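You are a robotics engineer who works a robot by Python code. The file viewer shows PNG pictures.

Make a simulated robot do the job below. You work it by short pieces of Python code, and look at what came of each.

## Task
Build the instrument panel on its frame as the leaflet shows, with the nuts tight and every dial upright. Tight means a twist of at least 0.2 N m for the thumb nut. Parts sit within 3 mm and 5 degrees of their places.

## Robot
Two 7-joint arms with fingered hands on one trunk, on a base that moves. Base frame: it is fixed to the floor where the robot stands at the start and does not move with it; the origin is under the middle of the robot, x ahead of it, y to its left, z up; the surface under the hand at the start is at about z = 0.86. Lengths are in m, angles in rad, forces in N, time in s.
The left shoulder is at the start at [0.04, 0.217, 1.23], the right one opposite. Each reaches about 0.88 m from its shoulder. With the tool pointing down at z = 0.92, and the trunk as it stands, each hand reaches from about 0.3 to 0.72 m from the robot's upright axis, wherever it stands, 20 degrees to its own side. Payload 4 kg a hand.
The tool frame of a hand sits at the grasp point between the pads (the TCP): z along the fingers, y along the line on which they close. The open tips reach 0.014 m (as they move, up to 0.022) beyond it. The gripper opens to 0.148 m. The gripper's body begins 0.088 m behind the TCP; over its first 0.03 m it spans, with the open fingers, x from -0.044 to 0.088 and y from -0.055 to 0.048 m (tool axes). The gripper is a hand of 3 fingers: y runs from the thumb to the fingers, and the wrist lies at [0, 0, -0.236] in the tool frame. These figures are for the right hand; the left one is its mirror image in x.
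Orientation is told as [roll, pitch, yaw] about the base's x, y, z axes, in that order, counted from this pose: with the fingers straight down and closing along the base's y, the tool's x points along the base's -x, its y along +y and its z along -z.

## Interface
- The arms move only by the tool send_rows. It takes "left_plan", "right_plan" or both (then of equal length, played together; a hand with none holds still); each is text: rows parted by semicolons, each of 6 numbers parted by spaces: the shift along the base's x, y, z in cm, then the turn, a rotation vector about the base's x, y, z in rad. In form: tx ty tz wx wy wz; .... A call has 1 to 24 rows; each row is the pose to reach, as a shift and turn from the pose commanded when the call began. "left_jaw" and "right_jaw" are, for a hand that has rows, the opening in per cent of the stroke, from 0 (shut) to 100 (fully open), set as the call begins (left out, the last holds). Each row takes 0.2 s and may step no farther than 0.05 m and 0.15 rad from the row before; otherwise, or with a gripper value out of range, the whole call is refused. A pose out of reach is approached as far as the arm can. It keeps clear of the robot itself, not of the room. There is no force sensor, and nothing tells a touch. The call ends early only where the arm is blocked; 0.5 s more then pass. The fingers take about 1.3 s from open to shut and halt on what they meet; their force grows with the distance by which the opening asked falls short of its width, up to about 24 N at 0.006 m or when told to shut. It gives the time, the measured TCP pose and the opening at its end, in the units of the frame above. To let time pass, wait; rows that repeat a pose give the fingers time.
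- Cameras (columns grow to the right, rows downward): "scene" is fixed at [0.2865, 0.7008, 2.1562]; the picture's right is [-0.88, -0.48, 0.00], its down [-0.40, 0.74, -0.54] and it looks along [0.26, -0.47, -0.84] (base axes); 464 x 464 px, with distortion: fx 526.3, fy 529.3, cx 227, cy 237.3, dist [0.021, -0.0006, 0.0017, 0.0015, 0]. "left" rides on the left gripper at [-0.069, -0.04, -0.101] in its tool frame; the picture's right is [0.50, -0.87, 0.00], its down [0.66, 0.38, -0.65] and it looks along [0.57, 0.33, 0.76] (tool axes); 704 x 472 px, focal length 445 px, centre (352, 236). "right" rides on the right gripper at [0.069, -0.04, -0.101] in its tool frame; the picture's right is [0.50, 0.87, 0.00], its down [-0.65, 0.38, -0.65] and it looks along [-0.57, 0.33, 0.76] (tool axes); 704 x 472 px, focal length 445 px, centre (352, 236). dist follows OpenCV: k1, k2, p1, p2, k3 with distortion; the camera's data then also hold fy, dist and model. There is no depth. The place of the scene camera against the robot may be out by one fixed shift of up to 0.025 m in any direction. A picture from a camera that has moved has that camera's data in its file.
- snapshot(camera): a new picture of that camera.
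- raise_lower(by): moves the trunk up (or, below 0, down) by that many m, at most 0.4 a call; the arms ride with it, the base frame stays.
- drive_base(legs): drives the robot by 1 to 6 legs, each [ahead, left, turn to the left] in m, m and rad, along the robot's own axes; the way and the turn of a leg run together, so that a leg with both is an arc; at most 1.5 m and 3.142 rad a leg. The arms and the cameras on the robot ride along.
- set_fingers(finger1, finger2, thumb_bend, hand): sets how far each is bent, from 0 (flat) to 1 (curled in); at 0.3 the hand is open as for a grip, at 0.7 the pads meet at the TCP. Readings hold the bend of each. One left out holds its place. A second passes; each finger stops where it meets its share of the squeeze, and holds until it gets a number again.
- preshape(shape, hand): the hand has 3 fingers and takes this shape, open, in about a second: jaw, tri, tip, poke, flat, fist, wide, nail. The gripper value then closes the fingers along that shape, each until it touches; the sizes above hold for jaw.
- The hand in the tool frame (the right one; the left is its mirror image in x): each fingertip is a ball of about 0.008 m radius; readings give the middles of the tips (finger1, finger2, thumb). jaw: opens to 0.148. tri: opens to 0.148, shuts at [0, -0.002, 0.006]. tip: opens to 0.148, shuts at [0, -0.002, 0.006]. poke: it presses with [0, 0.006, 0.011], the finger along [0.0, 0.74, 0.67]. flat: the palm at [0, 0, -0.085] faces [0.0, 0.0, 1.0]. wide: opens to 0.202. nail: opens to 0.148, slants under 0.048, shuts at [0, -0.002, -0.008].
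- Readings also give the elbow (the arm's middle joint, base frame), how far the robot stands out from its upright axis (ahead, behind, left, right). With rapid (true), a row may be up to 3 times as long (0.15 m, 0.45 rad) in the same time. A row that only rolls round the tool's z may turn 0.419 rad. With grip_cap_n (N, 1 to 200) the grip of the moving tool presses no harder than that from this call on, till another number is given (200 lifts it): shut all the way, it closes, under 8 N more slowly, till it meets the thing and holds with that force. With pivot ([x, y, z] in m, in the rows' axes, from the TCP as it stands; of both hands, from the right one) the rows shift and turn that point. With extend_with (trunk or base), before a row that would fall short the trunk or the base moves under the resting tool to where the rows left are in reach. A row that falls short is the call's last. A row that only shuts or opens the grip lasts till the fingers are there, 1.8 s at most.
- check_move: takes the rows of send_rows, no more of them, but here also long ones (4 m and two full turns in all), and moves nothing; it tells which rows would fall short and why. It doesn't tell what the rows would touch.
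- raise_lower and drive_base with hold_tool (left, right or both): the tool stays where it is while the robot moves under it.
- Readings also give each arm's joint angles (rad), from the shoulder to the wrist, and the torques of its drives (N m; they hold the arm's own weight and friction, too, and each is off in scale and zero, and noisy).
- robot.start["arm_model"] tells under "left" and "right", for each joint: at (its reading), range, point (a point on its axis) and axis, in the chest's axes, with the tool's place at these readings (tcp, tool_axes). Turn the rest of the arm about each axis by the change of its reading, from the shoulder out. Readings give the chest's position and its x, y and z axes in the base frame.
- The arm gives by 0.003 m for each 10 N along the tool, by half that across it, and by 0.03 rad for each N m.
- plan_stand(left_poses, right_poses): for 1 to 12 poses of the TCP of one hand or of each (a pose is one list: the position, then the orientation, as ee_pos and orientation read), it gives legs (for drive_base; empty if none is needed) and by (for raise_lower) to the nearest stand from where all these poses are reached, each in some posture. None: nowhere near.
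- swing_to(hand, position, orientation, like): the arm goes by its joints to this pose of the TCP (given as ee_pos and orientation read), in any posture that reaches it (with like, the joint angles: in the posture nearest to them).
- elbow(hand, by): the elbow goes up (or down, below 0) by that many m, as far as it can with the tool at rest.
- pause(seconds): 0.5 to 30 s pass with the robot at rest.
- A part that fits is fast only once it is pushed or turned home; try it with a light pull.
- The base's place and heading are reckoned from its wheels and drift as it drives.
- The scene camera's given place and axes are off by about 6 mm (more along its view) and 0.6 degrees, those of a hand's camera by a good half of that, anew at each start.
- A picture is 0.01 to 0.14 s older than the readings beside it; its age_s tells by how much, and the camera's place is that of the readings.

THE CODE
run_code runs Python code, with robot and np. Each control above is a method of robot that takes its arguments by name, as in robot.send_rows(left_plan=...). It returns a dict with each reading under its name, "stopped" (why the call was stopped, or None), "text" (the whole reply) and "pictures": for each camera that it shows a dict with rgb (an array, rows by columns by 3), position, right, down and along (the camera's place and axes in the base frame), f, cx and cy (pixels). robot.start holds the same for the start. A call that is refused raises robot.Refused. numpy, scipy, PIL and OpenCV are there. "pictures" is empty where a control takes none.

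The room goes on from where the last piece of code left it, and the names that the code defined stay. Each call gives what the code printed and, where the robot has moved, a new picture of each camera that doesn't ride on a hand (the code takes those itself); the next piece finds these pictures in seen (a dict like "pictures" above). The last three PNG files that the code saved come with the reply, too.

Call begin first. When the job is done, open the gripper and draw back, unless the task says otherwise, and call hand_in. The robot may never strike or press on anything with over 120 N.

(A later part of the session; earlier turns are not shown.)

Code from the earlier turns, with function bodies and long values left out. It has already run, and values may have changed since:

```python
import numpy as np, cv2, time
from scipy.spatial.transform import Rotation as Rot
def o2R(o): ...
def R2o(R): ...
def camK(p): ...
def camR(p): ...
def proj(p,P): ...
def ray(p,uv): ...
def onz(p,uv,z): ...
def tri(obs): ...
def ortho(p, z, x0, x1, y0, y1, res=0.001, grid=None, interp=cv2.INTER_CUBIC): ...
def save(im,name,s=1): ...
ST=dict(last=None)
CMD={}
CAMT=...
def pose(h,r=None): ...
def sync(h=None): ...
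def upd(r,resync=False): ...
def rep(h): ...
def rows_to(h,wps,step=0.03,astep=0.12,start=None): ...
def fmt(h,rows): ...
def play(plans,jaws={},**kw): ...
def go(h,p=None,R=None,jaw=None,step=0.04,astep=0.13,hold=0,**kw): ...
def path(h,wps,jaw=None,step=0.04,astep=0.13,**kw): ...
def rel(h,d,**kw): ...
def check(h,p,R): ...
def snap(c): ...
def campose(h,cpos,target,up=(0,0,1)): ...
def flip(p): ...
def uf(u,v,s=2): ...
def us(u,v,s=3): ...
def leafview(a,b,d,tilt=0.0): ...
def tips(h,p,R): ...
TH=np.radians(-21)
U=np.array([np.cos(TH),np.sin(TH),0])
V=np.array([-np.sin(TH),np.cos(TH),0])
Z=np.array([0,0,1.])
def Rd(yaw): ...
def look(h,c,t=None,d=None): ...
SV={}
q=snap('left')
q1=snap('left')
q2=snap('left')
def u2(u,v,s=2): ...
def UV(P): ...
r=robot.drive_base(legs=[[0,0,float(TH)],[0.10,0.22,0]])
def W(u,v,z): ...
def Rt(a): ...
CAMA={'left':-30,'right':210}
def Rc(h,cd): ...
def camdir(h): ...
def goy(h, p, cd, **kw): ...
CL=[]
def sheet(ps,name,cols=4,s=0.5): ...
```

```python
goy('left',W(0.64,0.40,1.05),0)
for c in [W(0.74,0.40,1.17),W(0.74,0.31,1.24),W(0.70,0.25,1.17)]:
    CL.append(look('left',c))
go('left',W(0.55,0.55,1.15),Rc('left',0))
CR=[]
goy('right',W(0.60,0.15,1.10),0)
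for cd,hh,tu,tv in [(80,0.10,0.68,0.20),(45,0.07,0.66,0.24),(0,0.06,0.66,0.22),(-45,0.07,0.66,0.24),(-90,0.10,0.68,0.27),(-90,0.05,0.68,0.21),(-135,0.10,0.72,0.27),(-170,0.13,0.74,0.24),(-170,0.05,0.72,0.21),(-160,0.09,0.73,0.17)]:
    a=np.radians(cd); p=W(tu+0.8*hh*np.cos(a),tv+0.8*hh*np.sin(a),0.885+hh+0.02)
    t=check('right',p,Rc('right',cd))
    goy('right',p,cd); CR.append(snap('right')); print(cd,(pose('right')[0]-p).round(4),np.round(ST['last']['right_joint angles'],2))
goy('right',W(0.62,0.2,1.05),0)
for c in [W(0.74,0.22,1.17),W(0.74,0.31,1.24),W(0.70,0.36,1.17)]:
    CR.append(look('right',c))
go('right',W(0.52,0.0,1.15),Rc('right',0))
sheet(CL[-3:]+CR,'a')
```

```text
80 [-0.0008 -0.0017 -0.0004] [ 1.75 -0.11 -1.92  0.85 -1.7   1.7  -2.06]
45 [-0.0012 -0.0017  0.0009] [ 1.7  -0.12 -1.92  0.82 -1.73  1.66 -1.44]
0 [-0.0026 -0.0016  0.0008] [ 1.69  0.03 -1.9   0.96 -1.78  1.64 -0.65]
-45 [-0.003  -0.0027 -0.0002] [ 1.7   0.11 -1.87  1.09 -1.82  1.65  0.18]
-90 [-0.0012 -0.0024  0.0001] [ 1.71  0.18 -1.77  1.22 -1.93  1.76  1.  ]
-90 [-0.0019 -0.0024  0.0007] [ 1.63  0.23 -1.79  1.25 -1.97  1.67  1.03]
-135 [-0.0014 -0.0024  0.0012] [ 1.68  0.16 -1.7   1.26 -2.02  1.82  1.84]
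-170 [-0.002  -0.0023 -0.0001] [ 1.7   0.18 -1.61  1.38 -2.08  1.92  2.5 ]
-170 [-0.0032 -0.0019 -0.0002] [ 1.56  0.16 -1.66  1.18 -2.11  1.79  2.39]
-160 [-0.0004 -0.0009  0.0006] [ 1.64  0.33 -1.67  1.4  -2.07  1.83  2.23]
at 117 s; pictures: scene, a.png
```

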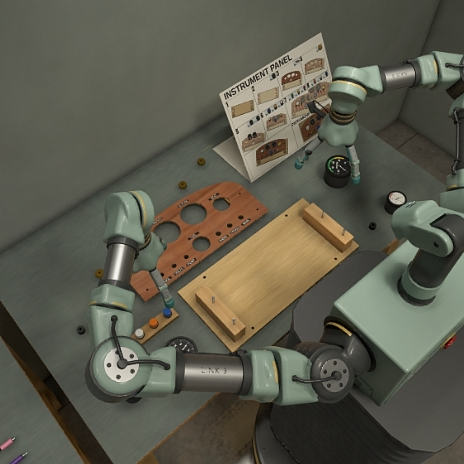

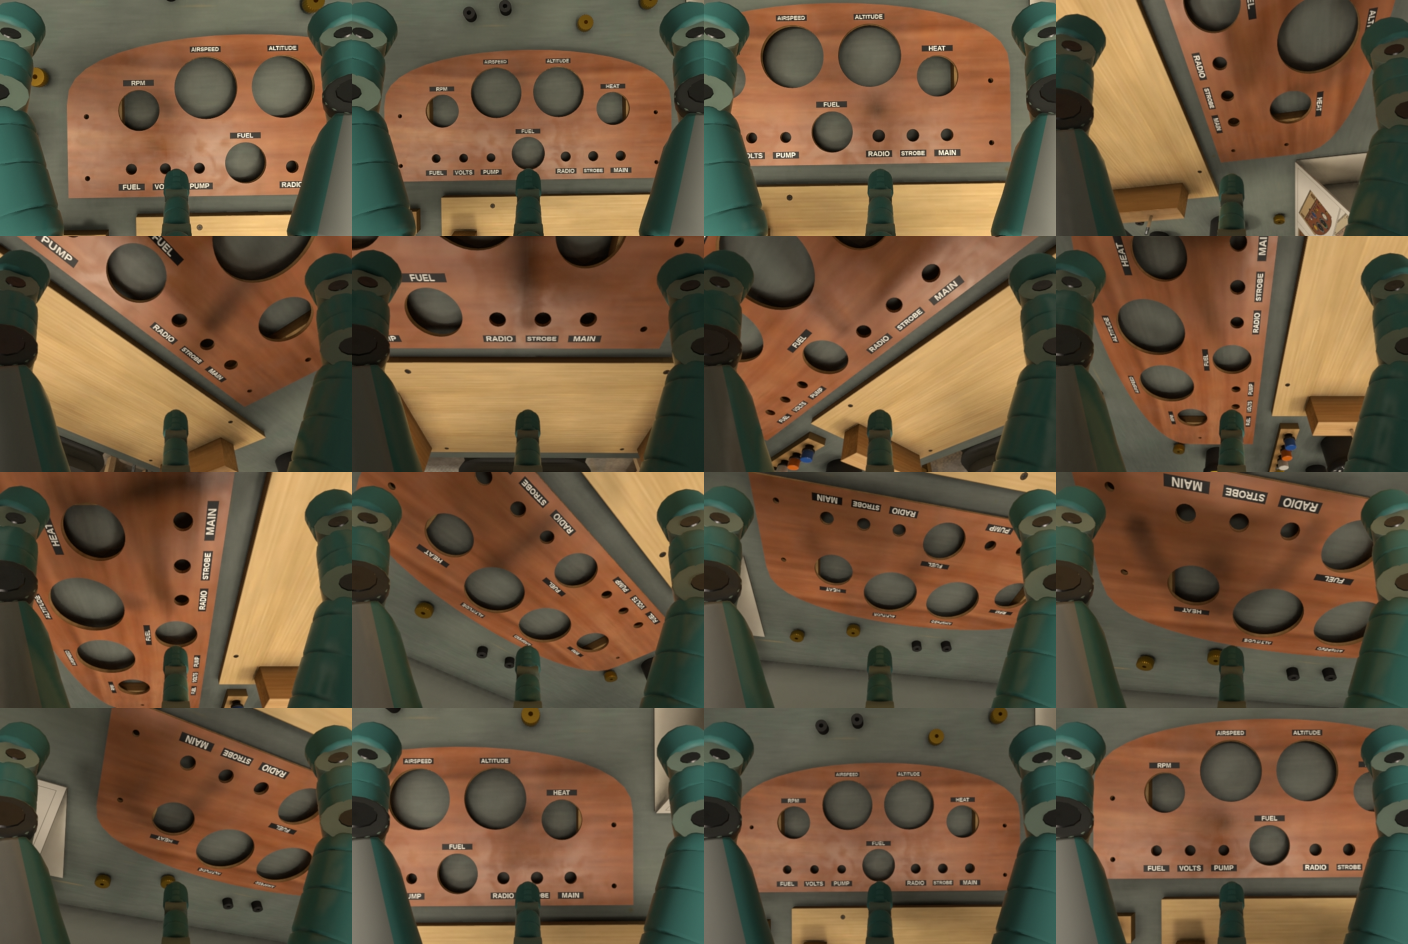

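```python
def orth(p,z,u0,u1,v0,v1,res=0.0005,grid=None):
    us_=np.arange(u1,u0+1e-9,-res); vs=np.arange(v1,v0+1e-9,-res)
    A,B=np.meshgrid(us_,vs,indexing='ij')
    P=A[...,None]*U+B[...,None]*V+z*Z
    uv=proj(p,P).astype(np.float32)
    im=cv2.remap(p['rgb'],uv[...,0],uv[...,1],cv2.INTER_CUBIC)
    if grid:
        im=im.copy(); ov=im.copy()
        for x in np.arange(np.ceil(u0/grid)*grid,u1,grid):
            r=int(round((u1-x)/res)); cv2.line(ov,(0,r),(im.shape[1],r),(0,255,255),1)
        for y in np.arange(np.ceil(v0/grid)*grid,v1,grid):
            c=int(round((v1-y)/res)); cv2.line(ov,(c,0),(c,im.shape[0]),(0,255,255),1)
        im=cv2.addWeighted(ov,.25,im,.75,0)
        for x in np.arange(np.ceil(u0/grid)*grid,u1,grid): cv2.putText(im,'%.3f'%x,(2,int(round((u1-x)/res))-2),0,0.4,(255,255,0),1)
        for y in np.arange(np.ceil(v0/grid)*grid,v1,grid): cv2.putText(im,'%.3f'%y,(int(round((v1-y)/res))+2,12),0,0.4,(255,255,0),1)
    return im
save(orth(CL[11],0.884,0.6,0.9,0.04,0.58,0.0004,0.02),'a')
```

```text
at 117 s; pictures: a.png
```

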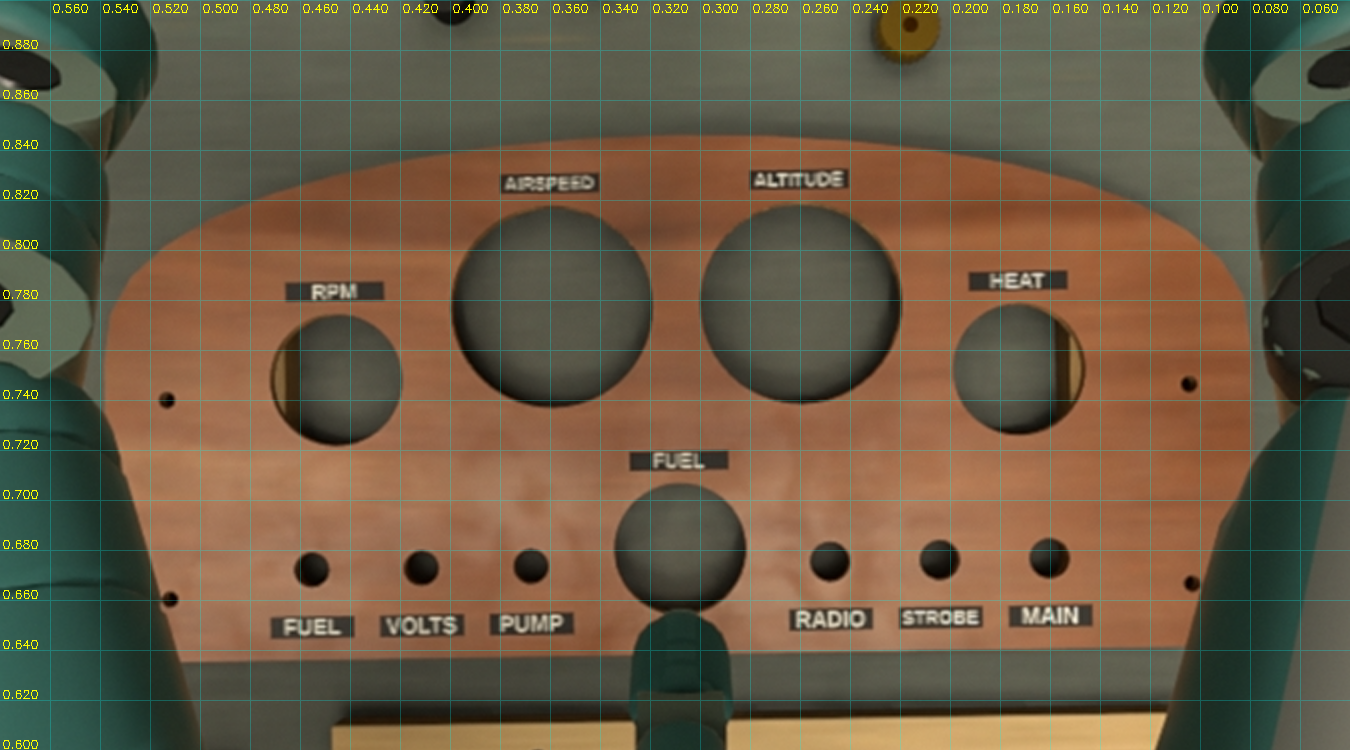

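```python
from scipy.optimize import least_squares
def px2uv(c,r): return (0.9-r*0.0004,0.58-c*0.0004)
LAB={k:px2uv(*v) for k,v in dict(AIR=(550,183),ALT=(799,179),RPM=(335,291),HEAT=(1017,280),FU=(678,460),FU2=(312,627),VOL=(421,625),PUM=(531,623),RAD=(831,619),STR=(940,617),MAI=(1050,615)).items()}
def gray(im): return cv2.GaussianBlur(im[...,1].astype(np.float32)+im[...,2]*1.0,(0,0),1.0)
RES=0.00025
def patch(p,z,u,v,hu,hv): return orth(p,z,u-hu-RES/2,u+hu,v-hv-RES/2,v+hv,RES)
def match(big,t):
    m=cv2.matchTemplate(big,t,cv2.TM_CCOEFF_NORMED); _,mx,_,(c,r)=cv2.minMaxLoc(m)
    if not(0<c<m.shape[1]-1 and 0<r<m.shape[0]-1): return None
    dc=0.5*(m[r,c-1]-m[r,c+1])/(m[r,c-1]-2*mx+m[r,c+1]); dr=0.5*(m[r-1,c]-m[r+1,c])/(m[r-1,c]-2*mx+m[r+1,c])
    return -(r+dr-(m.shape[0]-1)/2)*RES,-(c+dc-(m.shape[1]-1)/2)*RES,mx
TPL={k:gray(patch(CL[11],0.884,u,v,0.006,0.023)) for k,(u,v) in LAB.items()}
def track(p,z,pts,rng=0.012,thr=0.75):
    o={}
    for k,(u,v) in pts.items():
        uv=proj(p,np.array([W(u+a,v+b,z) for a in(-.006,.006) for b in(-.022,.022)]))
        if uv.min()<0 or uv[:,0].max()>703 or uv[:,1].max()>471: continue
        m=match(gray(patch(p,z,u,v,0.006+rng,0.023+rng)),TPL[k])
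        if m and m[2]>thr: o[k]=(proj(p,W(u+m[0],v+m[1],z)),m[2])
    return o
def adj(p,d):
    q=dict(p); R=camR(p); q['position']=np.array(p['position'])+R.T@d[:3]
    R2=Rot.from_rotvec(d[3:6]).as_matrix().T@R
    q['right'],q['down'],q['along']=R2; return q
def ba(views,obs,st=0.0005,sr=0.0015,sp=0.3):
    ks=list(LAB); n=len(views)
    def f(x):
        d=x[:6]; z=x[6]; P=x[7:7+2*len(ks)].reshape(-1,2); E=x[7+2*len(ks):].reshape(n,6); r=[]
        for p,o,e in zip(views,obs,E):
            q=adj(p,d+e)
            if o: r+=list((proj(q,np.array([W(*P[ks.index(k)],z) for k in o]))-np.array([o[k][0] for k in o])).ravel()/sp)
        return np.r_[r,(E/np.array([st]*3+[sr]*3)).ravel(),(P-np.array([LAB[k] for k in ks])).ravel()/0.02]
    x0=np.r_[np.zeros(6),0.884,np.array([LAB[k] for k in ks]).ravel(),np.zeros(6*n)]
    s=least_squares(f,x0,loss='soft_l1',x_scale=0.001); x=s.x
    r=f(x)[:-6*n-2*len(ks)]*sp
    cov=np.linalg.inv(s.jac.T@s.jac)
    return x[:6],x[6],dict(zip(ks,x[7:7+2*len(ks)].reshape(-1,2))),x[7+2*len(ks):].reshape(n,6),r,np.sqrt(np.diag(cov))[:7]
CAL={}
for h,views in [('left',CL),('right',CR)]:
    obs=[track(p,0.884,LAB) for p in views]; print([len(o) for o in obs])
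    d,z,P,E,r,sd=ba(views,obs)
    obs=[track(adj(p,d+e),z,P,0.003,0.8) for p,e in zip(views,E)]; print([len(o) for o in obs])
    d,z,P,E,r,sd=ba(views,obs)
    print(h,(d*1000).round(2),z,'rms',r.std(),np.abs(r).max(),'sd',(sd*1000).round(2)); print((E*1000).round(2)); print({k:v.round(4).tolist() for k,v in P.items()})
    CAL[h]=dict(d=d,z=z,P=P,E=E,obs=obs)
```

```text
Traceback (most recent call last):
  File "code21", line 41, in <module>
    obs=[track(p,0.884,LAB) for p in views]; print([len(o) for o in obs])
         ~~~~~^^^^^^^^^^^^^
  File "code21", line 19, in track
    m=match(gray(patch(p,z,u,v,0.006+rng,0.023+rng)),TPL[k])
  File "code21", line 9, in match
    m=cv2.matchTemplate(big,t,cv2.TM_CCOEFF_NORMED); _,mx,_,(c,r)=cv2.minMaxLoc(m)
cv2.error: OpenCV(4.12.0) /io/opencv/modules/imgproc/src/templmatch.cpp:1168: error: (-215:Assertion failed) (depth == CV_8U || depth == CV_32F) && type == _templ.type() && _img.dims() <= 2 in function 'matchTemplate'
at 117 s; pictures: none, as the robot has not moved
```

```python
def gray(im): return cv2.GaussianBlur(im[...,1].astype(np.float32)+im[...,2].astype(np.float32),(0,0),1.0)
TPL={k:gray(patch(CL[11],0.884,u,v,0.006,0.023)) for k,(u,v) in LAB.items()}
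np.set_printoptions(suppress=True,linewidth=160)
CAL={}
for h,views in [('left',CL),('right',CR)]:
    obs=[track(p,0.884,LAB) for p in views]; print([len(o) for o in obs])
    d,z,P,E,r,sd=ba(views,obs)
    obs=[track(adj(p,d+e),z,P,0.003,0.8) for p,e in zip(views,E)]; print([len(o) for o in obs])
    d,z,P,E,r,sd=ba(views,obs)
    print(h,(d*1000).round(2),z,'rms',r.std(),np.abs(r).max(),'sd',(sd*1000).round(2)); print((E*1000).round(2)); print({k:v.round(4).tolist() for k,v in P.items()})
    CAL[h]=dict(d=d,z=z,P=P,E=E,obs=obs)
```

```text
[5, 3, 5, 7, 9, 10, 9, 9, 7, 7, 6, 11, 8]
[4, 3, 5, 7, 9, 10, 9, 9, 6, 6, 6, 11, 8]
left [ 0.19  2.42 -1.05 -1.42 -1.39  1.01] 0.8816968204240372 rms 0.07610169367614705 0.2179996963279791 sd [0.39 0.63 0.83 0.93 1.66 2.46 1.1 ]
[[ 0.44  0.06 -1.16 -0.34  0.79 -0.9 ]
 [-0.33  0.33  0.01 -0.6  -0.76  0.13]
 [ 0.17 -0.2   0.26  0.6  -0.46  0.89]
 [ 1.45  0.7   0.11 -0.38  0.11  1.19]
 [-0.16 -0.86  0.02  1.71 -1.65  3.74]
 [-0.09 -0.48 -0.23 -0.68  0.79 -1.34]
 [ 0.1  -0.29  0.79  0.68 -1.06  2.31]
 [-0.24 -0.23  0.41  0.21 -0.41  2.53]
 [-0.52  0.22 -0.21  0.02  0.27 -1.34]
 [ 0.43  0.67 -0.04 -1.34  1.96 -1.11]
 [-1.03  0.07 -1.61  0.29 -0.64 -0.79]
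 [ 0.16  0.29  0.26 -0.52  0.86 -0.3 ]
 [-0.   -0.27  0.04  0.59  0.39 -1.65]]
{'AIR': [0.8242, 0.3602], 'ALT': [0.8257, 0.2598], 'RPM': [0.7807, 0.447], 'HEAT': [0.7849, 0.1718], 'FU': [0.7123, 0.3089], 'FU2': [0.6451, 0.4564], 'VOL': [0.6459, 0.4124], 'PUM': [0.6466, 0.3681], 'RAD': [0.6482, 0.2469], 'STR': [0.649, 0.203], 'MAI': [0.6498, 0.1586]}
[4, 3, 4, 7, 9, 11, 9, 9, 6, 7, 5, 11, 9]
[4, 3, 4, 7, 8, 9, 9, 9, 6, 7, 5, 11, 9]
right [-1.23 -3.21 -2.83 -1.87  4.33 -9.05] 0.8802552817041335 rms 0.06390388122777091 0.22601837188830132 sd [0.42 0.71 0.87 0.91 1.6  2.39 1.21]
[[ 0.15 -0.19  0.27  0.38  0.01  0.69]
 [-0.07 -0.36  0.15  0.92 -0.37  0.01]
 [ 0.57 -0.72  0.12  0.87  0.87  0.19]
 [-0.31  0.54 -0.07 -1.52 -0.31 -0.65]
 [ 0.58  0.43  0.16 -0.44  2.24 -1.05]
 [ 0.48 -0.03 -0.97 -0.56  0.77  0.03]
 [-0.25 -0.04  0.92  0.37 -0.18 -0.94]
 [-0.71 -0.26  0.01  1.12 -1.   -0.3 ]
 [ 1.16  0.43 -0.3  -0.11 -0.31  1.47]
 [-1.15  0.16 -0.34 -1.1   0.4  -0.23]
 [-0.47  0.35  0.33 -0.94 -1.19  2.22]
 [ 0.1   0.13 -0.21 -0.47  0.35  0.02]
 [-0.04 -0.65 -0.13  1.56 -0.55 -0.4 ]]
{'AIR': [0.8253, 0.3604], 'ALT': [0.8268, 0.2601], 'RPM': [0.782, 0.447], 'HEAT': [0.786, 0.1725], 'FU': [0.7136, 0.309], 'FU2': [0.6466, 0.4564], 'VOL': [0.6473, 0.4125], 'PUM': [0.6481, 0.3682], 'RAD': [0.6496, 0.2474], 'STR': [0.6504, 0.2036], 'MAI': [0.6512, 0.1593]}
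at 117 s; pictures: none, as the robot has not moved
```

```python
specs={'left':[(-80,0.10,0.68,0.40),(-45,0.07,0.66,0.36),(0,0.06,0.66,0.36),(45,0.07,0.66,0.36),(90,0.10,0.70,0.33),(90,0.05,0.70,0.40),(135,0.10,0.73,0.33),(180,0.13,0.74,0.36),(180,0.05,0.72,0.40),(170,0.09,0.74,0.45)],
'right':[(80,0.10,0.68,0.20),(45,0.07,0.66,0.24),(0,0.06,0.66,0.22),(-45,0.07,0.66,0.24),(-90,0.10,0.68,0.27),(-90,0.05,0.68,0.21),(-135,0.10,0.72,0.27),(-170,0.13,0.74,0.24),(-170,0.05,0.72,0.21),(-160,0.09,0.73,0.17)]}
MNT={}
for h,views in [('left',CL),('right',CR)]:
    ts=np.array([p['tcp'][1].T@(p['position']-p['tcp'][0]) for p in views]); Ms=np.array([camR(p)@p['tcp'][1] for p in views])
    print(h,ts.mean(0)*1000,ts.std(0)*1000); print(Ms.mean(0),Ms.std(0).max())
    u_,s_,vt=np.linalg.svd(Ms.mean(0)); MNT[h]=(ts.mean(0),u_@vt)
    c=CAL[h]; M=MNT[h][1]
    tt=MNT[h][0]+M.T@c['d'][:3]; Mt=Rot.from_rotvec(c['d'][3:]).as_matrix().T@M
    for p,e,(cd,hh,tu,tv) in zip(views,c['E'],specs[h]):
        a=np.radians(cd); pc=W(tu+0.8*hh*np.cos(a),tv+0.8*hh*np.sin(a),0.885+hh+0.02)
        q=adj(p,c['d']+e); Rt_=camR(q).T@Mt; pt=q['position']-Rt_@tt
        print(cd,'true-cmd',((pt-pc)*1000).round(1),(Rot.from_matrix(Rt_@Rc(h,cd).T).as_rotvec()*1000).round(1),' read-cmd',((p['tcp'][0]-pc)*1000).round(1),(Rot.from_matrix(p['tcp'][1]@Rc(h,cd).T).as_rotvec()*1000).round(1))
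```

```text
left [ -69.1332065   -39.89162755 -101.36550713] [1.41958426 1.22613283 1.03183917]
[[ 0.50012782 -0.86594956  0.00035536]
 [ 0.65533595  0.37822027 -0.65381958]
 [ 0.56604235  0.32722658  0.75664809]] 0.001571919631615572
-80 true-cmd [-2.9 -1.5 -1.1] [0.4 2.6 0. ]  read-cmd [-0.7 -1.8 -0.9] [0.9 0.3 1.2]
-45 true-cmd [-3.2 -1.  -1. ] [-0.1  2.7 -1.3]  read-cmd [-1.6 -2.2 -1.4] [-0.4  2.8  0.3]
0 true-cmd [-3.8 -0.6 -0.2] [ 0.7  3.4 -5.7]  read-cmd [-2.7 -1.  -1.1] [ 2.5  3.4 -4.1]
45 true-cmd [-3.4 -0.6 -0.7] [-0.9  3.9 -2.4]  read-cmd [-0.8 -0.9  0.3] [-0.1  5.  -1.5]
90 true-cmd [-2.9 -1.1 -0.3] [ 2.7  3.1 -6.8]  read-cmd [-2.3 -2.5 -0.1] [ 4.3  4.7 -3.9]
90 true-cmd [-2.2 -1.5 -0.8] [ 1.9  4.6 -3.3]  read-cmd [-0.8 -2.5 -0.4] [ 2.   6.4 -3.9]
135 true-cmd [-3.5 -1.7 -0.5] [ 3.8  1.8 -1.2]  read-cmd [-2.7 -2.4 -0.5] [ 2.   1.  -0.3]
180 true-cmd [-2.9 -1.2 -0.4] [ 3.1  0.1 -7.1]  read-cmd [-2.6 -1.9 -1.3] [ 2.3 -1.7 -4.5]
180 true-cmd [-3.  -0.8 -0.9] [ 2.1  2.2 -5.6]  read-cmd [-3.8 -1.6  0.4] [ 2.5  3.4 -7.5]
170 true-cmd [-3.  -0.  -1.2] [ 2.3 -1.5  1.5]  read-cmd [-0.7 -1.5 -0.6] [ 4.  -0.1 -3.1]
right [  68.76676984  -39.66195411 -100.34107133] [0.72396666 0.44561467 0.75279217]
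[[ 0.49955485  0.86628009 -0.00009945]
 [-0.65555398  0.37796059 -0.65375215]
 [-0.56629607  0.32665103  0.7567067 ]] 0.0014463922115102949
80 true-cmd [-1.1 -1.7  1. ] [ 7.1  3.1 -1.5]  read-cmd [-0.8 -1.7 -0.4] [ 7.   3.9 -1.6]
45 true-cmd [-1.1 -1.6  0.6] [ 4.7 -3.8  0.7]  read-cmd [-1.2 -1.7  0.9] [ 4.7 -3.5 -1.9]
0 true-cmd [-2.6 -1.9  0.3] [3.1 0.4 3.5]  read-cmd [-2.6 -1.6  0.8] [3.6 0.3 1.5]
-45 true-cmd [-2.7 -2.4 -0.1] [-2.2 -3.   4. ]  read-cmd [-3.  -2.7 -0.2] [-2.3 -2.8  3.9]
-90 true-cmd [-2.4 -2.6  0.1] [-4.8  3.5  5.8]  read-cmd [-1.2 -2.4  0.1] [-4.9  1.2  3.3]
-90 true-cmd [-2.3 -3.2 -0.1] [-5.5  4.1  3.6]  read-cmd [-1.9 -2.4  0.7] [-4.6  4.   4.3]
-135 true-cmd [-1.4 -2.7  0.6] [-7.1  3.1  1.2]  read-cmd [-1.4 -2.4  1.2] [-3.7  3.4 -0.3]
-170 true-cmd [-1.5 -2.3  0.6] [-5.2  1.8  3.6]  read-cmd [-2.  -2.3 -0.1] [-5.8  2.4  3.6]
-170 true-cmd [-2.3 -2.2  0.6] [-3.6  4.3  3.5]  read-cmd [-3.2 -1.9 -0.2] [-5.3  4.6  6.6]
-160 true-cmd [-1.2 -1.7  0.8] [-1.4  3.4  4.2]  read-cmd [-0.4 -0.9  0.6] [1.7 4.8 5.1]
at 117 s; pictures: none, as the robot has not moved
```

```python
ca=np.arctan2(0.08,0.0925)
def Mnom(h):
    s=1 if h=='right' else -1; er=np.array([s*np.cos(np.pi/6),-0.5,0]); a=-er*0.6539+np.array([0,0,0.7566]); d=-er*0.7566-np.array([0,0,0.6539])
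    a/=np.linalg.norm(a); d/=np.linalg.norm(d)
    return er*0.08+np.array([0,0,-0.101]),np.array([np.cross(d,a),d,a])
print(Mnom('left'),Mnom('right'))
TRUE={}
for h in CAL:
    t,M=Mnom(h); d=CAL[h]['d']; TRUE[h]=(t+M.T@d[:3],Rot.from_rotvec(d[3:]).as_matrix().T@M)
def setcam(p,h,tp,tR):
    q=dict(p); t,M=TRUE[h]; q['position']=tp+tR@t; q['right'],q['down'],q['along']=M@tR.T; return q
def tcp_of(p):
    t,M=TRUE[p['h']]; R=camR(p).T@M; return p['position']-R@t,R
def snap(c):
    p=robot.snapshot(camera=c)['pictures'][c]
    if c=='scene': return p
    p['h']=c; p['tcp']=pose(c); p['cmd']=CMD[c]; p['tips']=np.array(ST['last'][c+'_fingertips'])
    t,M=Mnom(c); R1=camR(p).T@M; p1=p['position']-R1@t; p2,R2=p['tcp']; p['raw']=(p1,R1)
    Rm=Rot.from_rotvec(Rot.from_matrix(R2@R1.T).as_rotvec()/2).as_matrix()@R1
    return setcam(p,c,(p1+p2)/2,Rm)
FR=[];FL=[]
for c in [W(0.52,0.0,1.20),W(0.50,-0.12,1.2)]: FR.append(look('right',c))
for cd,u,v in [(0,0.53,-0.02),(-90,0.47,-0.09),(-170,0.41,-0.03),(70,0.48,0.05)]:
    goy('right',W(u,v,1.03),cd); FR.append(snap('right'))
goy('right',W(0.50,-0.05,1.1),0)
for c in [W(0.52,0.40,1.20),W(0.62,0.62,1.2)]: FL.append(look('left',c))
for cd,u,v in [(0,0.53,0.40),(90,0.47,0.47),(170,0.41,0.41),(-70,0.48,0.34)]:
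    goy('left',W(u,v,1.03),cd); FL.append(snap('left'))
goy('left',W(0.50,0.5,1.1),0)
sheet(FR,'a',2,1); sheet(FL,'b',2,1)
```

```text
(array([-0.06928203, -0.04      , -0.101     ]), array([[ 0.5       , -0.8660254 ,  0.        ],
       [ 0.6552254 ,  0.37829456, -0.65389059],
       [ 0.56628587,  0.3269453 ,  0.75658912]])) (array([ 0.06928203, -0.04      , -0.101     ]), array([[ 0.5       ,  0.8660254 ,  0.        ],
       [-0.6552254 ,  0.37829456, -0.65389059],
       [-0.56628587,  0.3269453 ,  0.75658912]]))
!! off right [-0.0019 -0.0029  0.0191] 0.172
clock: 119.7
left_ee_pos: [0.7078, 0.3154, 1.1491]
left_orientation: [0.0, 0.001, 0.153]
left_width: 0.1477
left_shape: jaw
left_bend: [0.3, 0.3, 0.3]
left_fingertips: [[-0.071, 0.0409, 0.006], [0.0707, 0.0409, 0.0062], [0.0003, -0.0822, 0.0061]]
left_joint angles: [2.169, 0.979, -1.881, 1.808, -1.915, 2.075, -0.962]
left_joint torques: [14.42, -6.27, 5.53, -1.46, -0.07, 0.07, 0.16]
left_elbow: [0
!! off right [-0.0035 -0.0031  0.0188] 0.174
clock: 121.2
left_ee_pos: [0.7082, 0.315, 1.1489]
left_orientation: [0.0, 0.001, 0.153]
left_width: 0.1477
left_shape: jaw
left_bend: [0.3, 0.3, 0.3]
left_fingertips: [[-0.071, 0.0409, 0.006], [0.0707, 0.0409, 0.0062], [0.0003, -0.0822, 0.0061]]
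left_joint angles: [2.166, 0.977, -1.881, 1.806, -1.915, 2.073, -0.962]
left_joint torques: [14.82, -6.1, 5.58, -1.08, -0.08, 0.15, 0.16]
left_elbow: [0.5
!! off right [-0.0014 -0.0024  0.0196] 0.175
clock: 126.6
left_ee_pos: [0.7083, 0.3156, 1.1489]
left_orientation: [0.0, 0.001, 0.153]
left_width: 0.1477
left_shape: jaw
left_bend: [0.3, 0.3, 0.3]
left_fingertips: [[-0.071, 0.0409, 0.006], [0.0707, 0.0409, 0.0062], [0.0003, -0.0822, 0.0061]]
left_joint angles: [2.168, 0.981, -1.88, 1.81, -1.915, 2.073, -0.96]
left_joint torques: [14.71, -6.27, 5.59, -1.31, -0.07, 0.1, 0.17]
left_elbow: [0.567
!! off right [-0.0018 -0.0021  0.0189] 0.178
clock: 129.9
left_ee_pos: [0.708, 0.315, 1.1493]
left_orientation: [0.0, 0.001, 0.153]
left_width: 0.1477
left_shape: jaw
left_bend: [0.3, 0.3, 0.3]
left_fingertips: [[-0.071, 0.0409, 0.006], [0.0707, 0.0409, 0.0062], [0.0003, -0.0822, 0.0061]]
left_joint angles: [2.162, 0.981, -1.88, 1.81, -1.915, 2.068, -0.956]
left_joint torques: [13.91, -6.83, 5.41, -1.62, -0.09, 0.06, 0.16]
left_elbow: [0.567
!! off right [ 0.0091 -0.0267  0.0187] 0.446
clock: 132.1
left_ee_pos: [0.7081, 0.3152, 1.1491]
left_orientation: [0.0, 0.001, 0.153]
left_width: 0.1477
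left_shape: jaw
left_bend: [0.3, 0.3, 0.3]
left_fingertips: [[-0.071, 0.0409, 0.006], [0.0707, 0.0409, 0.0062], [0.0003, -0.0822, 0.0061]]
left_joint angles: [2.164, 0.981, -1.881, 1.81, -1.915, 2.07, -0.958]
left_joint torques: [14.49, -6.3, 5.68, -1.36, -0.07, 0.12, 0.15]
left_elbow: [0.56
!! off right [ 0.0085 -0.0262  0.0209] 0.446
clock: 137.6
left_ee_pos: [0.7082, 0.3158, 1.149]
left_orientation: [0.0, 0.001, 0.153]
left_width: 0.1477
left_shape: jaw
left_bend: [0.3, 0.3, 0.3]
left_fingertips: [[-0.071, 0.0409, 0.006], [0.0707, 0.0409, 0.0062], [0.0003, -0.0822, 0.0061]]
left_joint angles: [2.168, 0.981, -1.88, 1.81, -1.915, 2.073, -0.96]
left_joint torques: [14.59, -6.04, 5.59, -1.3, -0.07, 0.08, 0.13]
left_elbow: [0.5686
!! off right [ 0.0099 -0.0262  0.02  ] 0.443
clock: 138.8
left_ee_pos: [0.709, 0.315, 1.1487]
left_orientation: [0.0, 0.001, 0.153]
left_width: 0.1477
left_shape: jaw
left_bend: [0.3, 0.3, 0.3]
left_fingertips: [[-0.071, 0.0409, 0.006], [0.0707, 0.0409, 0.0062], [0.0003, -0.0822, 0.0061]]
left_joint angles: [2.168, 0.981, -1.881, 1.81, -1.915, 2.073, -0.96]
left_joint torques: [14.38, -6.67, 5.47, -1.36, -0.07, 0.11, 0.16]
left_elbow: [0.568
!! off left [0.0143 0.0246 0.0147] 0.15
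clock: 140.5
left_ee_pos: [0.6486, 0.2097, 1.0861]
left_orientation: [-0.302, -0.484, 0.235]
left_width: 0.1477
left_shape: jaw
left_bend: [0.3, 0.3, 0.3]
left_fingertips: [[-0.071, 0.0409, 0.006], [0.0707, 0.0409, 0.0062], [0.0003, -0.0822, 0.0061]]
left_joint angles: [1.944, 0.897, -1.745, 2.519, -2.466, 1.792, 0.04]
left_joint torques: [12.63, -3.08, 4.61, -0.9, -0.55, -0.15, 0.13]
left_elbow: 
!! off left [0.0143 0.024  0.0163] 0.144
clock: 143.3
left_ee_pos: [0.8208, 0.3787, 1.0877]
left_orientation: [-0.307, -0.488, 0.235]
left_width: 0.1477
left_shape: jaw
left_bend: [0.3, 0.3, 0.3]
left_fingertips: [[-0.071, 0.0409, 0.006], [0.0707, 0.0409, 0.0062], [0.0003, -0.0822, 0.0061]]
left_joint angles: [1.936, 1.307, -1.806, 1.93, -2.185, 1.4, -0.78]
left_joint torques: [12.34, -5.99, 6.29, -0.03, -0.4, -0.2, 0.2]
left_elbow: [0.5
!! off left [0.013  0.0245 0.0138] 0.147
clock: 149.5
left_ee_pos: [0.6582, 0.2151, 1.0455]
left_orientation: [0.078, 0.125, 0.03]
left_width: 0.1477
left_shape: jaw
left_bend: [0.3, 0.3, 0.3]
left_fingertips: [[-0.071, 0.0409, 0.006], [0.0707, 0.0409, 0.0062], [0.0003, -0.0822, 0.0061]]
left_joint angles: [1.871, 0.75, -1.808, 1.89, -1.866, 1.895, -0.695]
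left_joint torques: [17.65, -1.8, 5.36, -0.55, -0.04, 0.16, 0.09]
left_elbow: [0.6
!! off left [0.0133 0.0243 0.0154] 0.144
clock: 152.9
left_ee_pos: [0.6205, 0.2946, 1.0454]
left_orientation: [0.075, 0.123, 1.733]
left_width: 0.1477
left_shape: jaw
left_bend: [0.3, 0.3, 0.3]
left_fingertips: [[-0.071, 0.0409, 0.006], [0.0707, 0.0409, 0.0062], [0.0003, -0.0822, 0.0061]]
left_joint angles: [1.768, 1.155, -1.597, 2.218, -1.925, 1.838, 1.009]
left_joint torques: [11.76, -2.31, 5.33, -0.28, -0.08, 0.12, 0.17]
left_elbow: [
!! off left [0.0344 0.0318 0.0166] 0.349
clock: 155.3
left_ee_pos: [0.5641, 0.2676, 1.0466]
left_orientation: [0.072, 0.122, 2.809]
left_width: 0.1477
left_shape: jaw
left_bend: [0.3, 0.3, 0.3]
left_fingertips: [[-0.071, 0.0409, 0.006], [0.0707, 0.0409, 0.0062], [0.0003, -0.0822, 0.0061]]
left_joint angles: [1.717, 1.056, -1.452, 2.52, -2.066, 1.916, 2.452]
left_joint torques: [11.26, -2.54, 4.32, -1.12, -0.18, 0.14, 0.17]
left_elbow: [0
!! off left [0.0334 0.032  0.017 ] 0.352
clock: 160.6
left_ee_pos: [0.5924, 0.2021, 1.047]
left_orientation: [0.078, 0.123, -0.239]
left_width: 0.1477
left_shape: jaw
left_bend: [0.3, 0.3, 0.3]
left_fingertips: [[-0.071, 0.0409, 0.006], [0.0707, 0.0409, 0.0062], [0.0003, -0.0822, 0.0061]]
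left_joint angles: [1.899, 0.707, -1.778, 2.117, -1.834, 1.862, -0.681]
left_joint torques: [16.22, -1.63, 5.46, -0.64, -0.01, 0.13, 0.14]
left_elbow: 
!! off left [0.033  0.0315 0.0172] 0.348
clock: 162.3
left_ee_pos: [0.679, 0.3191, 1.1172]
left_orientation: [0.075, 0.117, -0.158]
left_width: 0.1477
left_shape: jaw
left_bend: [0.3, 0.3, 0.3]
left_fingertips: [[-0.071, 0.0409, 0.006], [0.0707, 0.0409, 0.0062], [0.0003, -0.0822, 0.0061]]
left_joint angles: [2.159, 0.953, -1.958, 1.866, -1.88, 2.098, -1.234]
left_joint torques: [15.14, -6.53, 5.36, -1.09, -0.06, 0.25, 0.16]
left_elbow: [
at 162 s; pictures: scene, a.png, b.png
```

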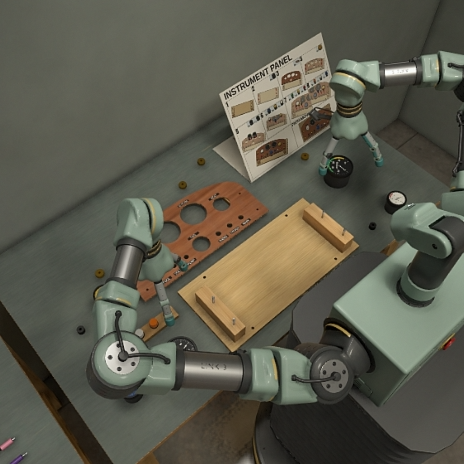

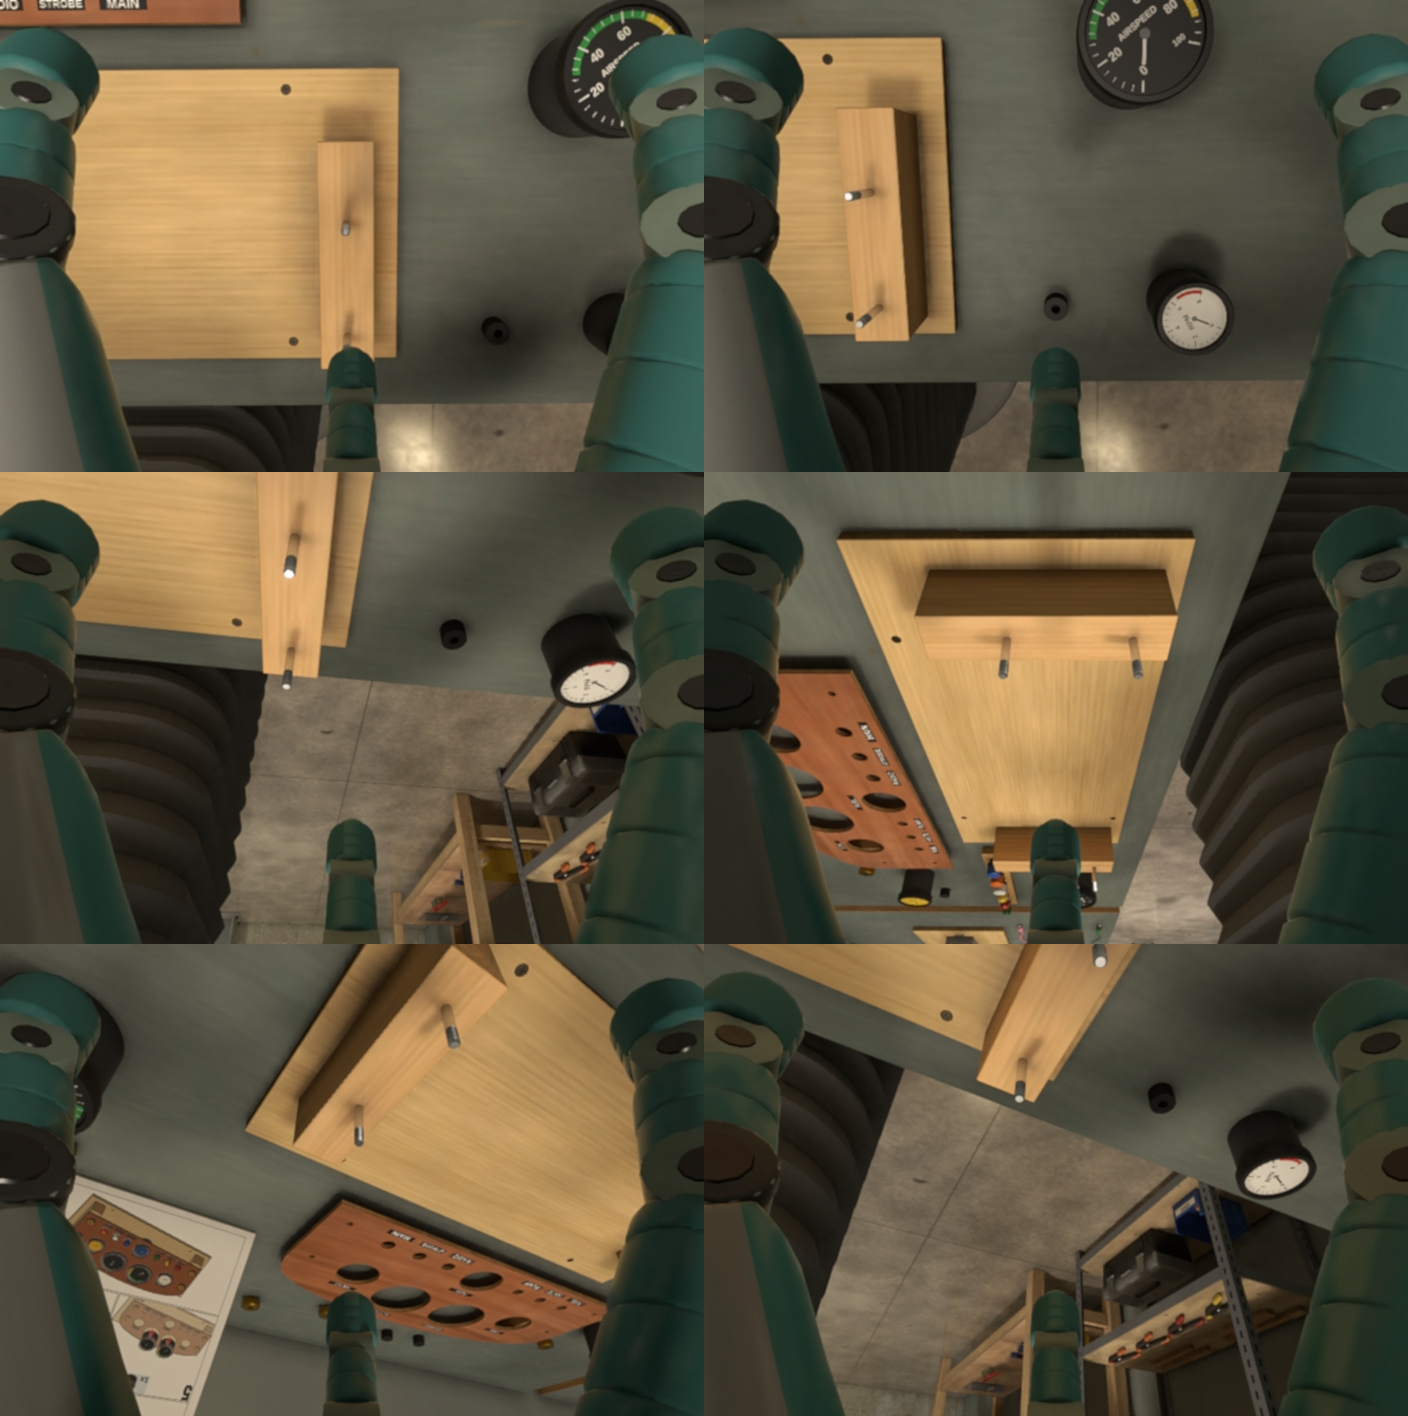

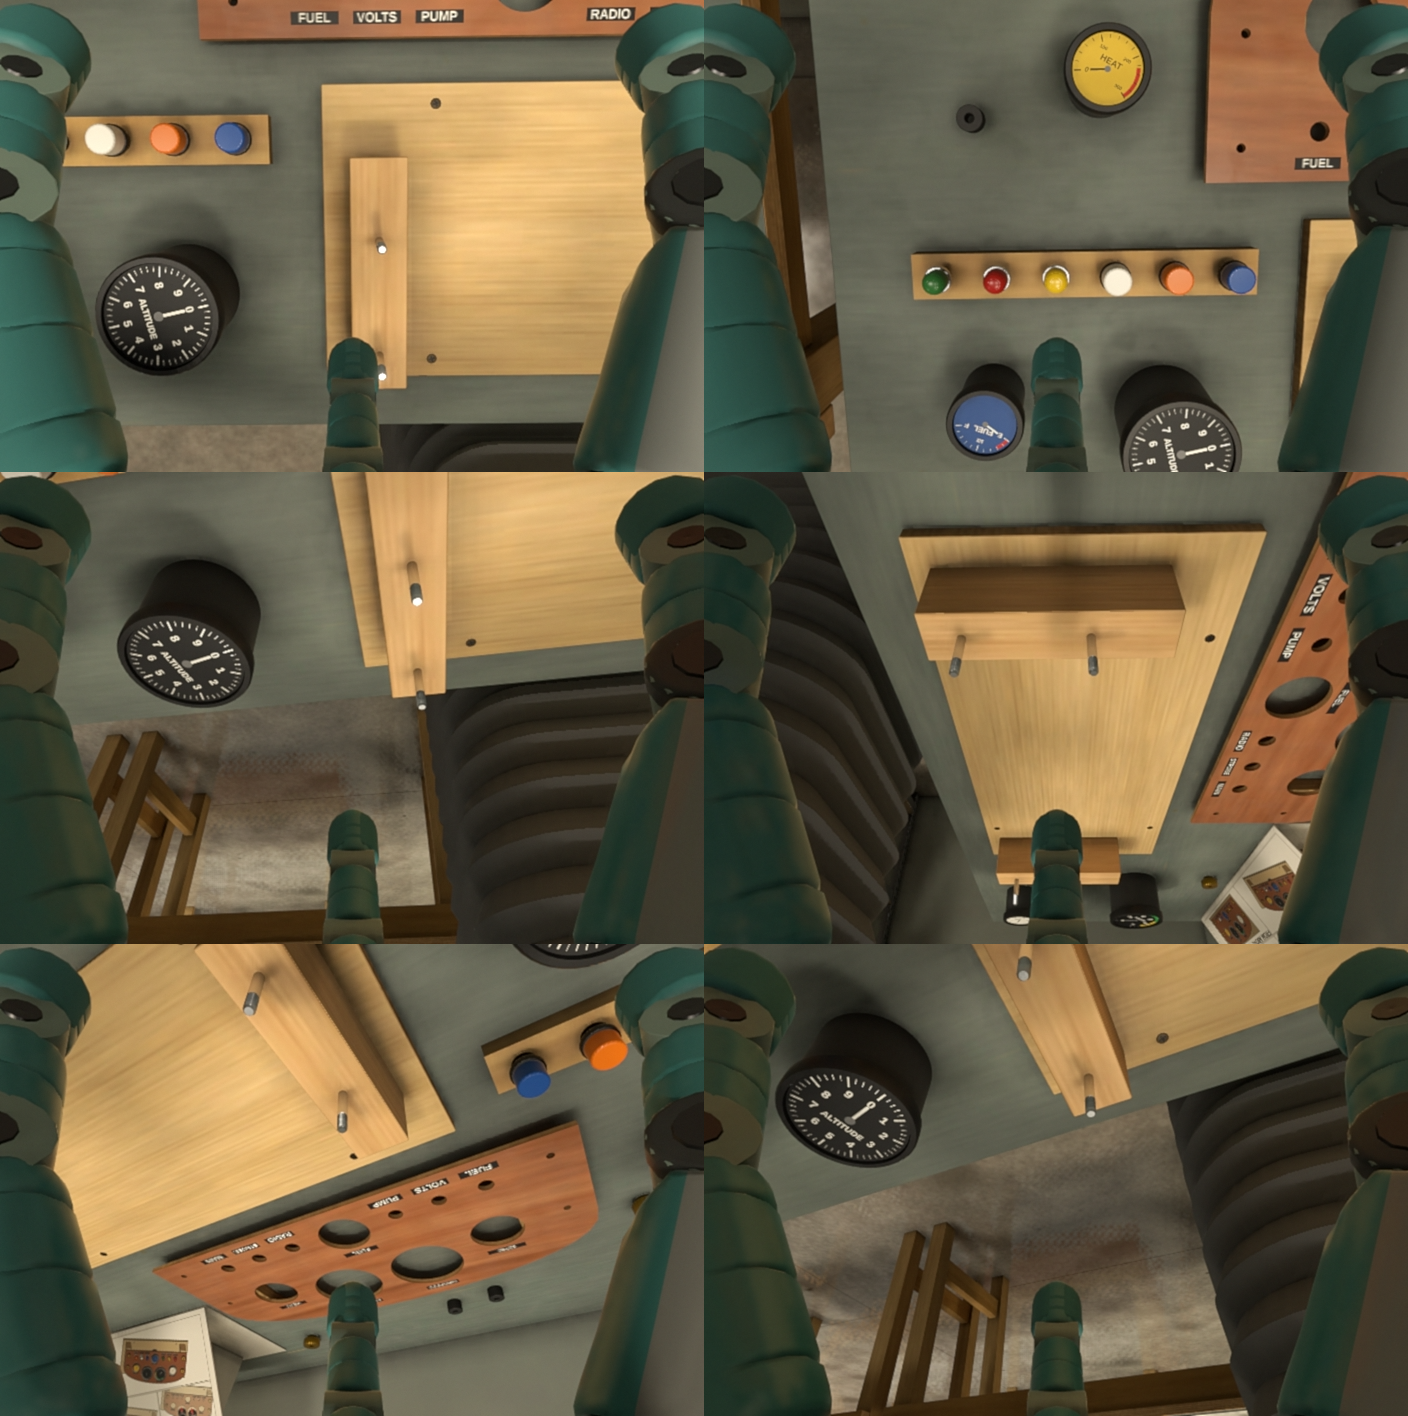

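```python
HIST={'left':[],'right':[]}
class Short(Exception): pass
def sync(h=None):
    for k in ([h] if h else ['left','right']): CMD[k]=pose(k); HIST[k]=[]
def recentre(h,n=8):
    if not HIST[h]: return
    m=np.mean(HIST[h][-n:],0); CMD[h]=(CMD[h][0]+m[:3],Rot.from_rotvec(m[3:]).as_matrix()@CMD[h][1]); HIST[h]=[x-m for x in HIST[h]]
def play(plans,jaws={},tol=0.008,nocheck=False,free=True,**kw):
    n=max(len(v) for v in plans.values())
    plans={h:list(v)+[v[-1]]*(n-len(v)) for h,v in plans.items()}
    for i in range(0,n,24):
        a={h+'_plan':fmt(h,v[i:i+24]) for h,v in plans.items()}
        if not nocheck:
            t=robot.check_move(**a)['text']
            if not t.startswith('every row is in reach'): raise Short(t)
        a.update(kw)
        for h in plans:
            if i==0 and jaws.get(h) is not None: a[h+'_jaw']=float(jaws[h])
        r=robot.send_rows(**a); upd(r)
        for h,v in plans.items():
            CMD[h]=v[i:i+24][-1]
            e=pose(h)[0]-CMD[h][0]; ea=Rot.from_matrix(pose(h)[1]@CMD[h][1].T).as_rotvec()
            if r.get('stopped') or np.linalg.norm(e)>tol or np.linalg.norm(ea)>0.08:
                for k in plans: sync(k)
                raise Short('%s off %s %s %s'%(h,e.round(4),ea.round(3),[l for l in r['text'].split('\n') if not l.startswith(('left_','right_','chest'))]))
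            if free: HIST[h].append(np.r_[e,ea])
    return r
print(ST['last']['text'])
sync()
goy('left',W(0.55,0.5,1.1),0); goy('right',W(0.55,-0.05,1.1),0); rep('left'); rep('right')
for h,v in [('left',0.395),('right',-0.012)]:
    for cd in [-90,0,90,170]:
        c=cd if h=='left' else -cd
        print(h,c,check(h,W(0.42,v,0.94),Rc(h,c))[:330].split('fingertips')[0])
```

```text
clock: 162.3
left_ee_pos: [0.679, 0.3191, 1.1172]
left_orientation: [0.075, 0.117, -0.158]
left_width: 0.1477
left_shape: jaw
left_bend: [0.3, 0.3, 0.3]
left_fingertips: [[-0.071, 0.0409, 0.006], [0.0707, 0.0409, 0.0062], [0.0003, -0.0822, 0.0061]]
left_joint angles: [2.159, 0.953, -1.958, 1.866, -1.88, 2.098, -1.234]
left_joint torques: [15.14, -6.53, 5.36, -1.09, -0.06, 0.25, 0.16]
left_elbow: [0.5709, 0.5494, 1.3383]
right_ee_pos: [0.458, -0.2525, 1.1187]
right_orientation: [0.082, -0.15, 2.658]
right_width: 0.1478
right_shape: jaw
right_bend: [0.3, 0.3, 0.3]
right_fingertips: [[0.0716, 0.0406, 0.0057], [-0.071, 0.0409, 0.0057], [0.0, -0.0824, 0.0062]]
right_joint angles: [2.267, 0.848, -2.115, 1.876, -1.709, 1.958, -1.22]
right_joint torques: [15.57, -6.69, 8.26, -3.38, 0.07, 0.04, 0.12]
right_elbow: [0.2371, -0.36, 1.3723]
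left joints allow a turn about the tool's z of: [1.745, -4.712]
trunk travel left (down, up): [-0.388, 0.118]
robot x, y, heading: [0.1721, 0.1687, -0.362]
stands out: [0.537, 0.276, 0.574, 0.552]
chest position: [0.1768, 0.1665, 1.218]
chest axes: [[0.9353, -0.3538, -0.0042], [0.3538, 0.9353, 0.0001], [0.0039, -0.0015, 1.0]]
left pos [0.6935, 0.2703, 1.0984] ori [-0.002, 0.0, 0.158] w 0.1477 q [2.06, 0.92, -1.86, 1.9, -1.88, 1.92, -0.72] t 164.9
right pos [0.4947, -0.2445, 1.1022] ori [0.003, -0.001, 2.251] w 0.1478 q [2.17, 0.87, -2.01, 1.92, -1.77, 1.8, -0.66] t 164.9
left -90 every row is in reach
left 
left 0 every row is in reach
left 
left 90 every row is in reach
left 
left 170 every row is in reach
left 
right 90 every row is in reach
right 
right 0 every row is in reach
right 
right -90 every row is in reach
right 
right -170 every row is in reach
right
at 165 s; pictures: scene
```

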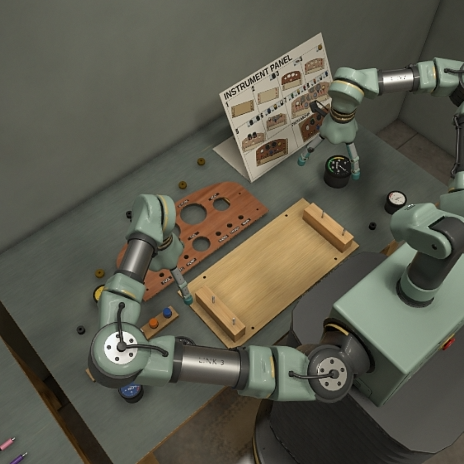

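```python
PTS={}
def T(name,views,obs):
    X,e=tri([(views[i],(a,b)) for i,a,b in obs]); PTS[name]=X; print(name,UV(X),np.abs(e).max())
T('sRF',FR,[(0,346,229),(1,145,196),(2,289,102),(3,299,202),(4,359,197),(5,396,17)])
T('sRN',FR,[(1,156,324),(2,286,214),(3,434,202),(4,454,99),(5,315,154)])
T('spD',FR,[(0,497,333),(1,352,308),(2,453,166),(5,458,157)])
T('scRF',FR,[(0,286,89),(1,123,59),(3,192,167)])
T('scRN',FR,[(0,293,341),(1,146,317),(2,237,150),(4,521,26),(5,242,71)])
T('rpm',FR,[(1,490,318),(2,594,210),(5,573,224)])
T('sLF',FL,[(0,382,249),(2,417,129),(3,389,199),(4,342,183),(5,320,30)])
T('sLN',FL,[(0,382,377),(2,422,234),(3,250,199),(4,249,66),(5,386,169)])
T('scLF',FL,[(0,436,103),(3,506,166),(4,353,213)])
T('scLN',FL,[(0,431,358),(2,471,171),(5,458,94)])
T('alt',FL,[(0,159,316),(1,478,455),(2,188,192),(5,146,177)])
T('blue',FL,[(0,229,137),(1,537,280),(4,533,137)])
T('orange',FL,[(0,166,138),(1,475,280),(4,606,107)])
T('blockc',FR,[(0,318,142),(1,133,109),(3,264-52,187-44+0)]) if 0 else None
T('blk1',FR,[(0,373,142),(1,191,108),(3,212,143),(4,294,198)])
T('brd',FR,[(0,398,69),(1,237,38),(3,134,67),(4,246,185)])
print('spC',UV(onz(FL[1],(265,118),PTS['spD'][2])))
def crop(p,c,r=40,s=6):
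    c=np.round(c).astype(int); im=cv2.copyMakeBorder(p['rgb'],r,r,r,r,cv2.BORDER_CONSTANT)[c[1]:c[1]+2*r,c[0]:c[0]+2*r]
    return cv2.resize(im,None,fx=s,fy=s,interpolation=cv2.INTER_CUBIC)
sheet([crop(FR[i],proj(FR[i],PTS['sRN']+[0,0,-0.015])) for i in (3,4)]+[crop(FL[4],proj(FL[4],PTS['sLN']+[0,0,-0.015]))]+[crop(FR[i],proj(FR[i],PTS['spD'])) for i in (1,2,5)],'a',3,1)
```

```text
sRF [0.5003 0.0006 0.9518] 1.8
sRN [ 0.4199 -0.0007  0.9525] 1.9
spD [ 0.4031 -0.1241  0.8708] 1.3
scRF [0.5949 0.0474 0.8715] 0.7
scRN [0.3943 0.0444 0.8712] 1.9
rpm [ 0.4108 -0.2254  0.9071] 5.3
sLF [0.4936 0.4106 0.9526] 1.7
sLN [0.4133 0.4099 0.9533] 1.8
scLF [0.5901 0.3666 0.8725] 0.9
scLN [0.3898 0.3643 0.8737] 0.3
alt [0.4421 0.559  0.926 ] 2.4
blue [0.5616 0.5147 0.8984] 2.5
orange [0.5611 0.5594 0.8969] 2.3
blk1 [ 0.5549 -0.0168  0.9182] 1.3
brd [ 0.6106 -0.0369  0.8691] 0.8
spC [0.68   0.7148 0.8708]
at 165 s; pictures: a.png
```

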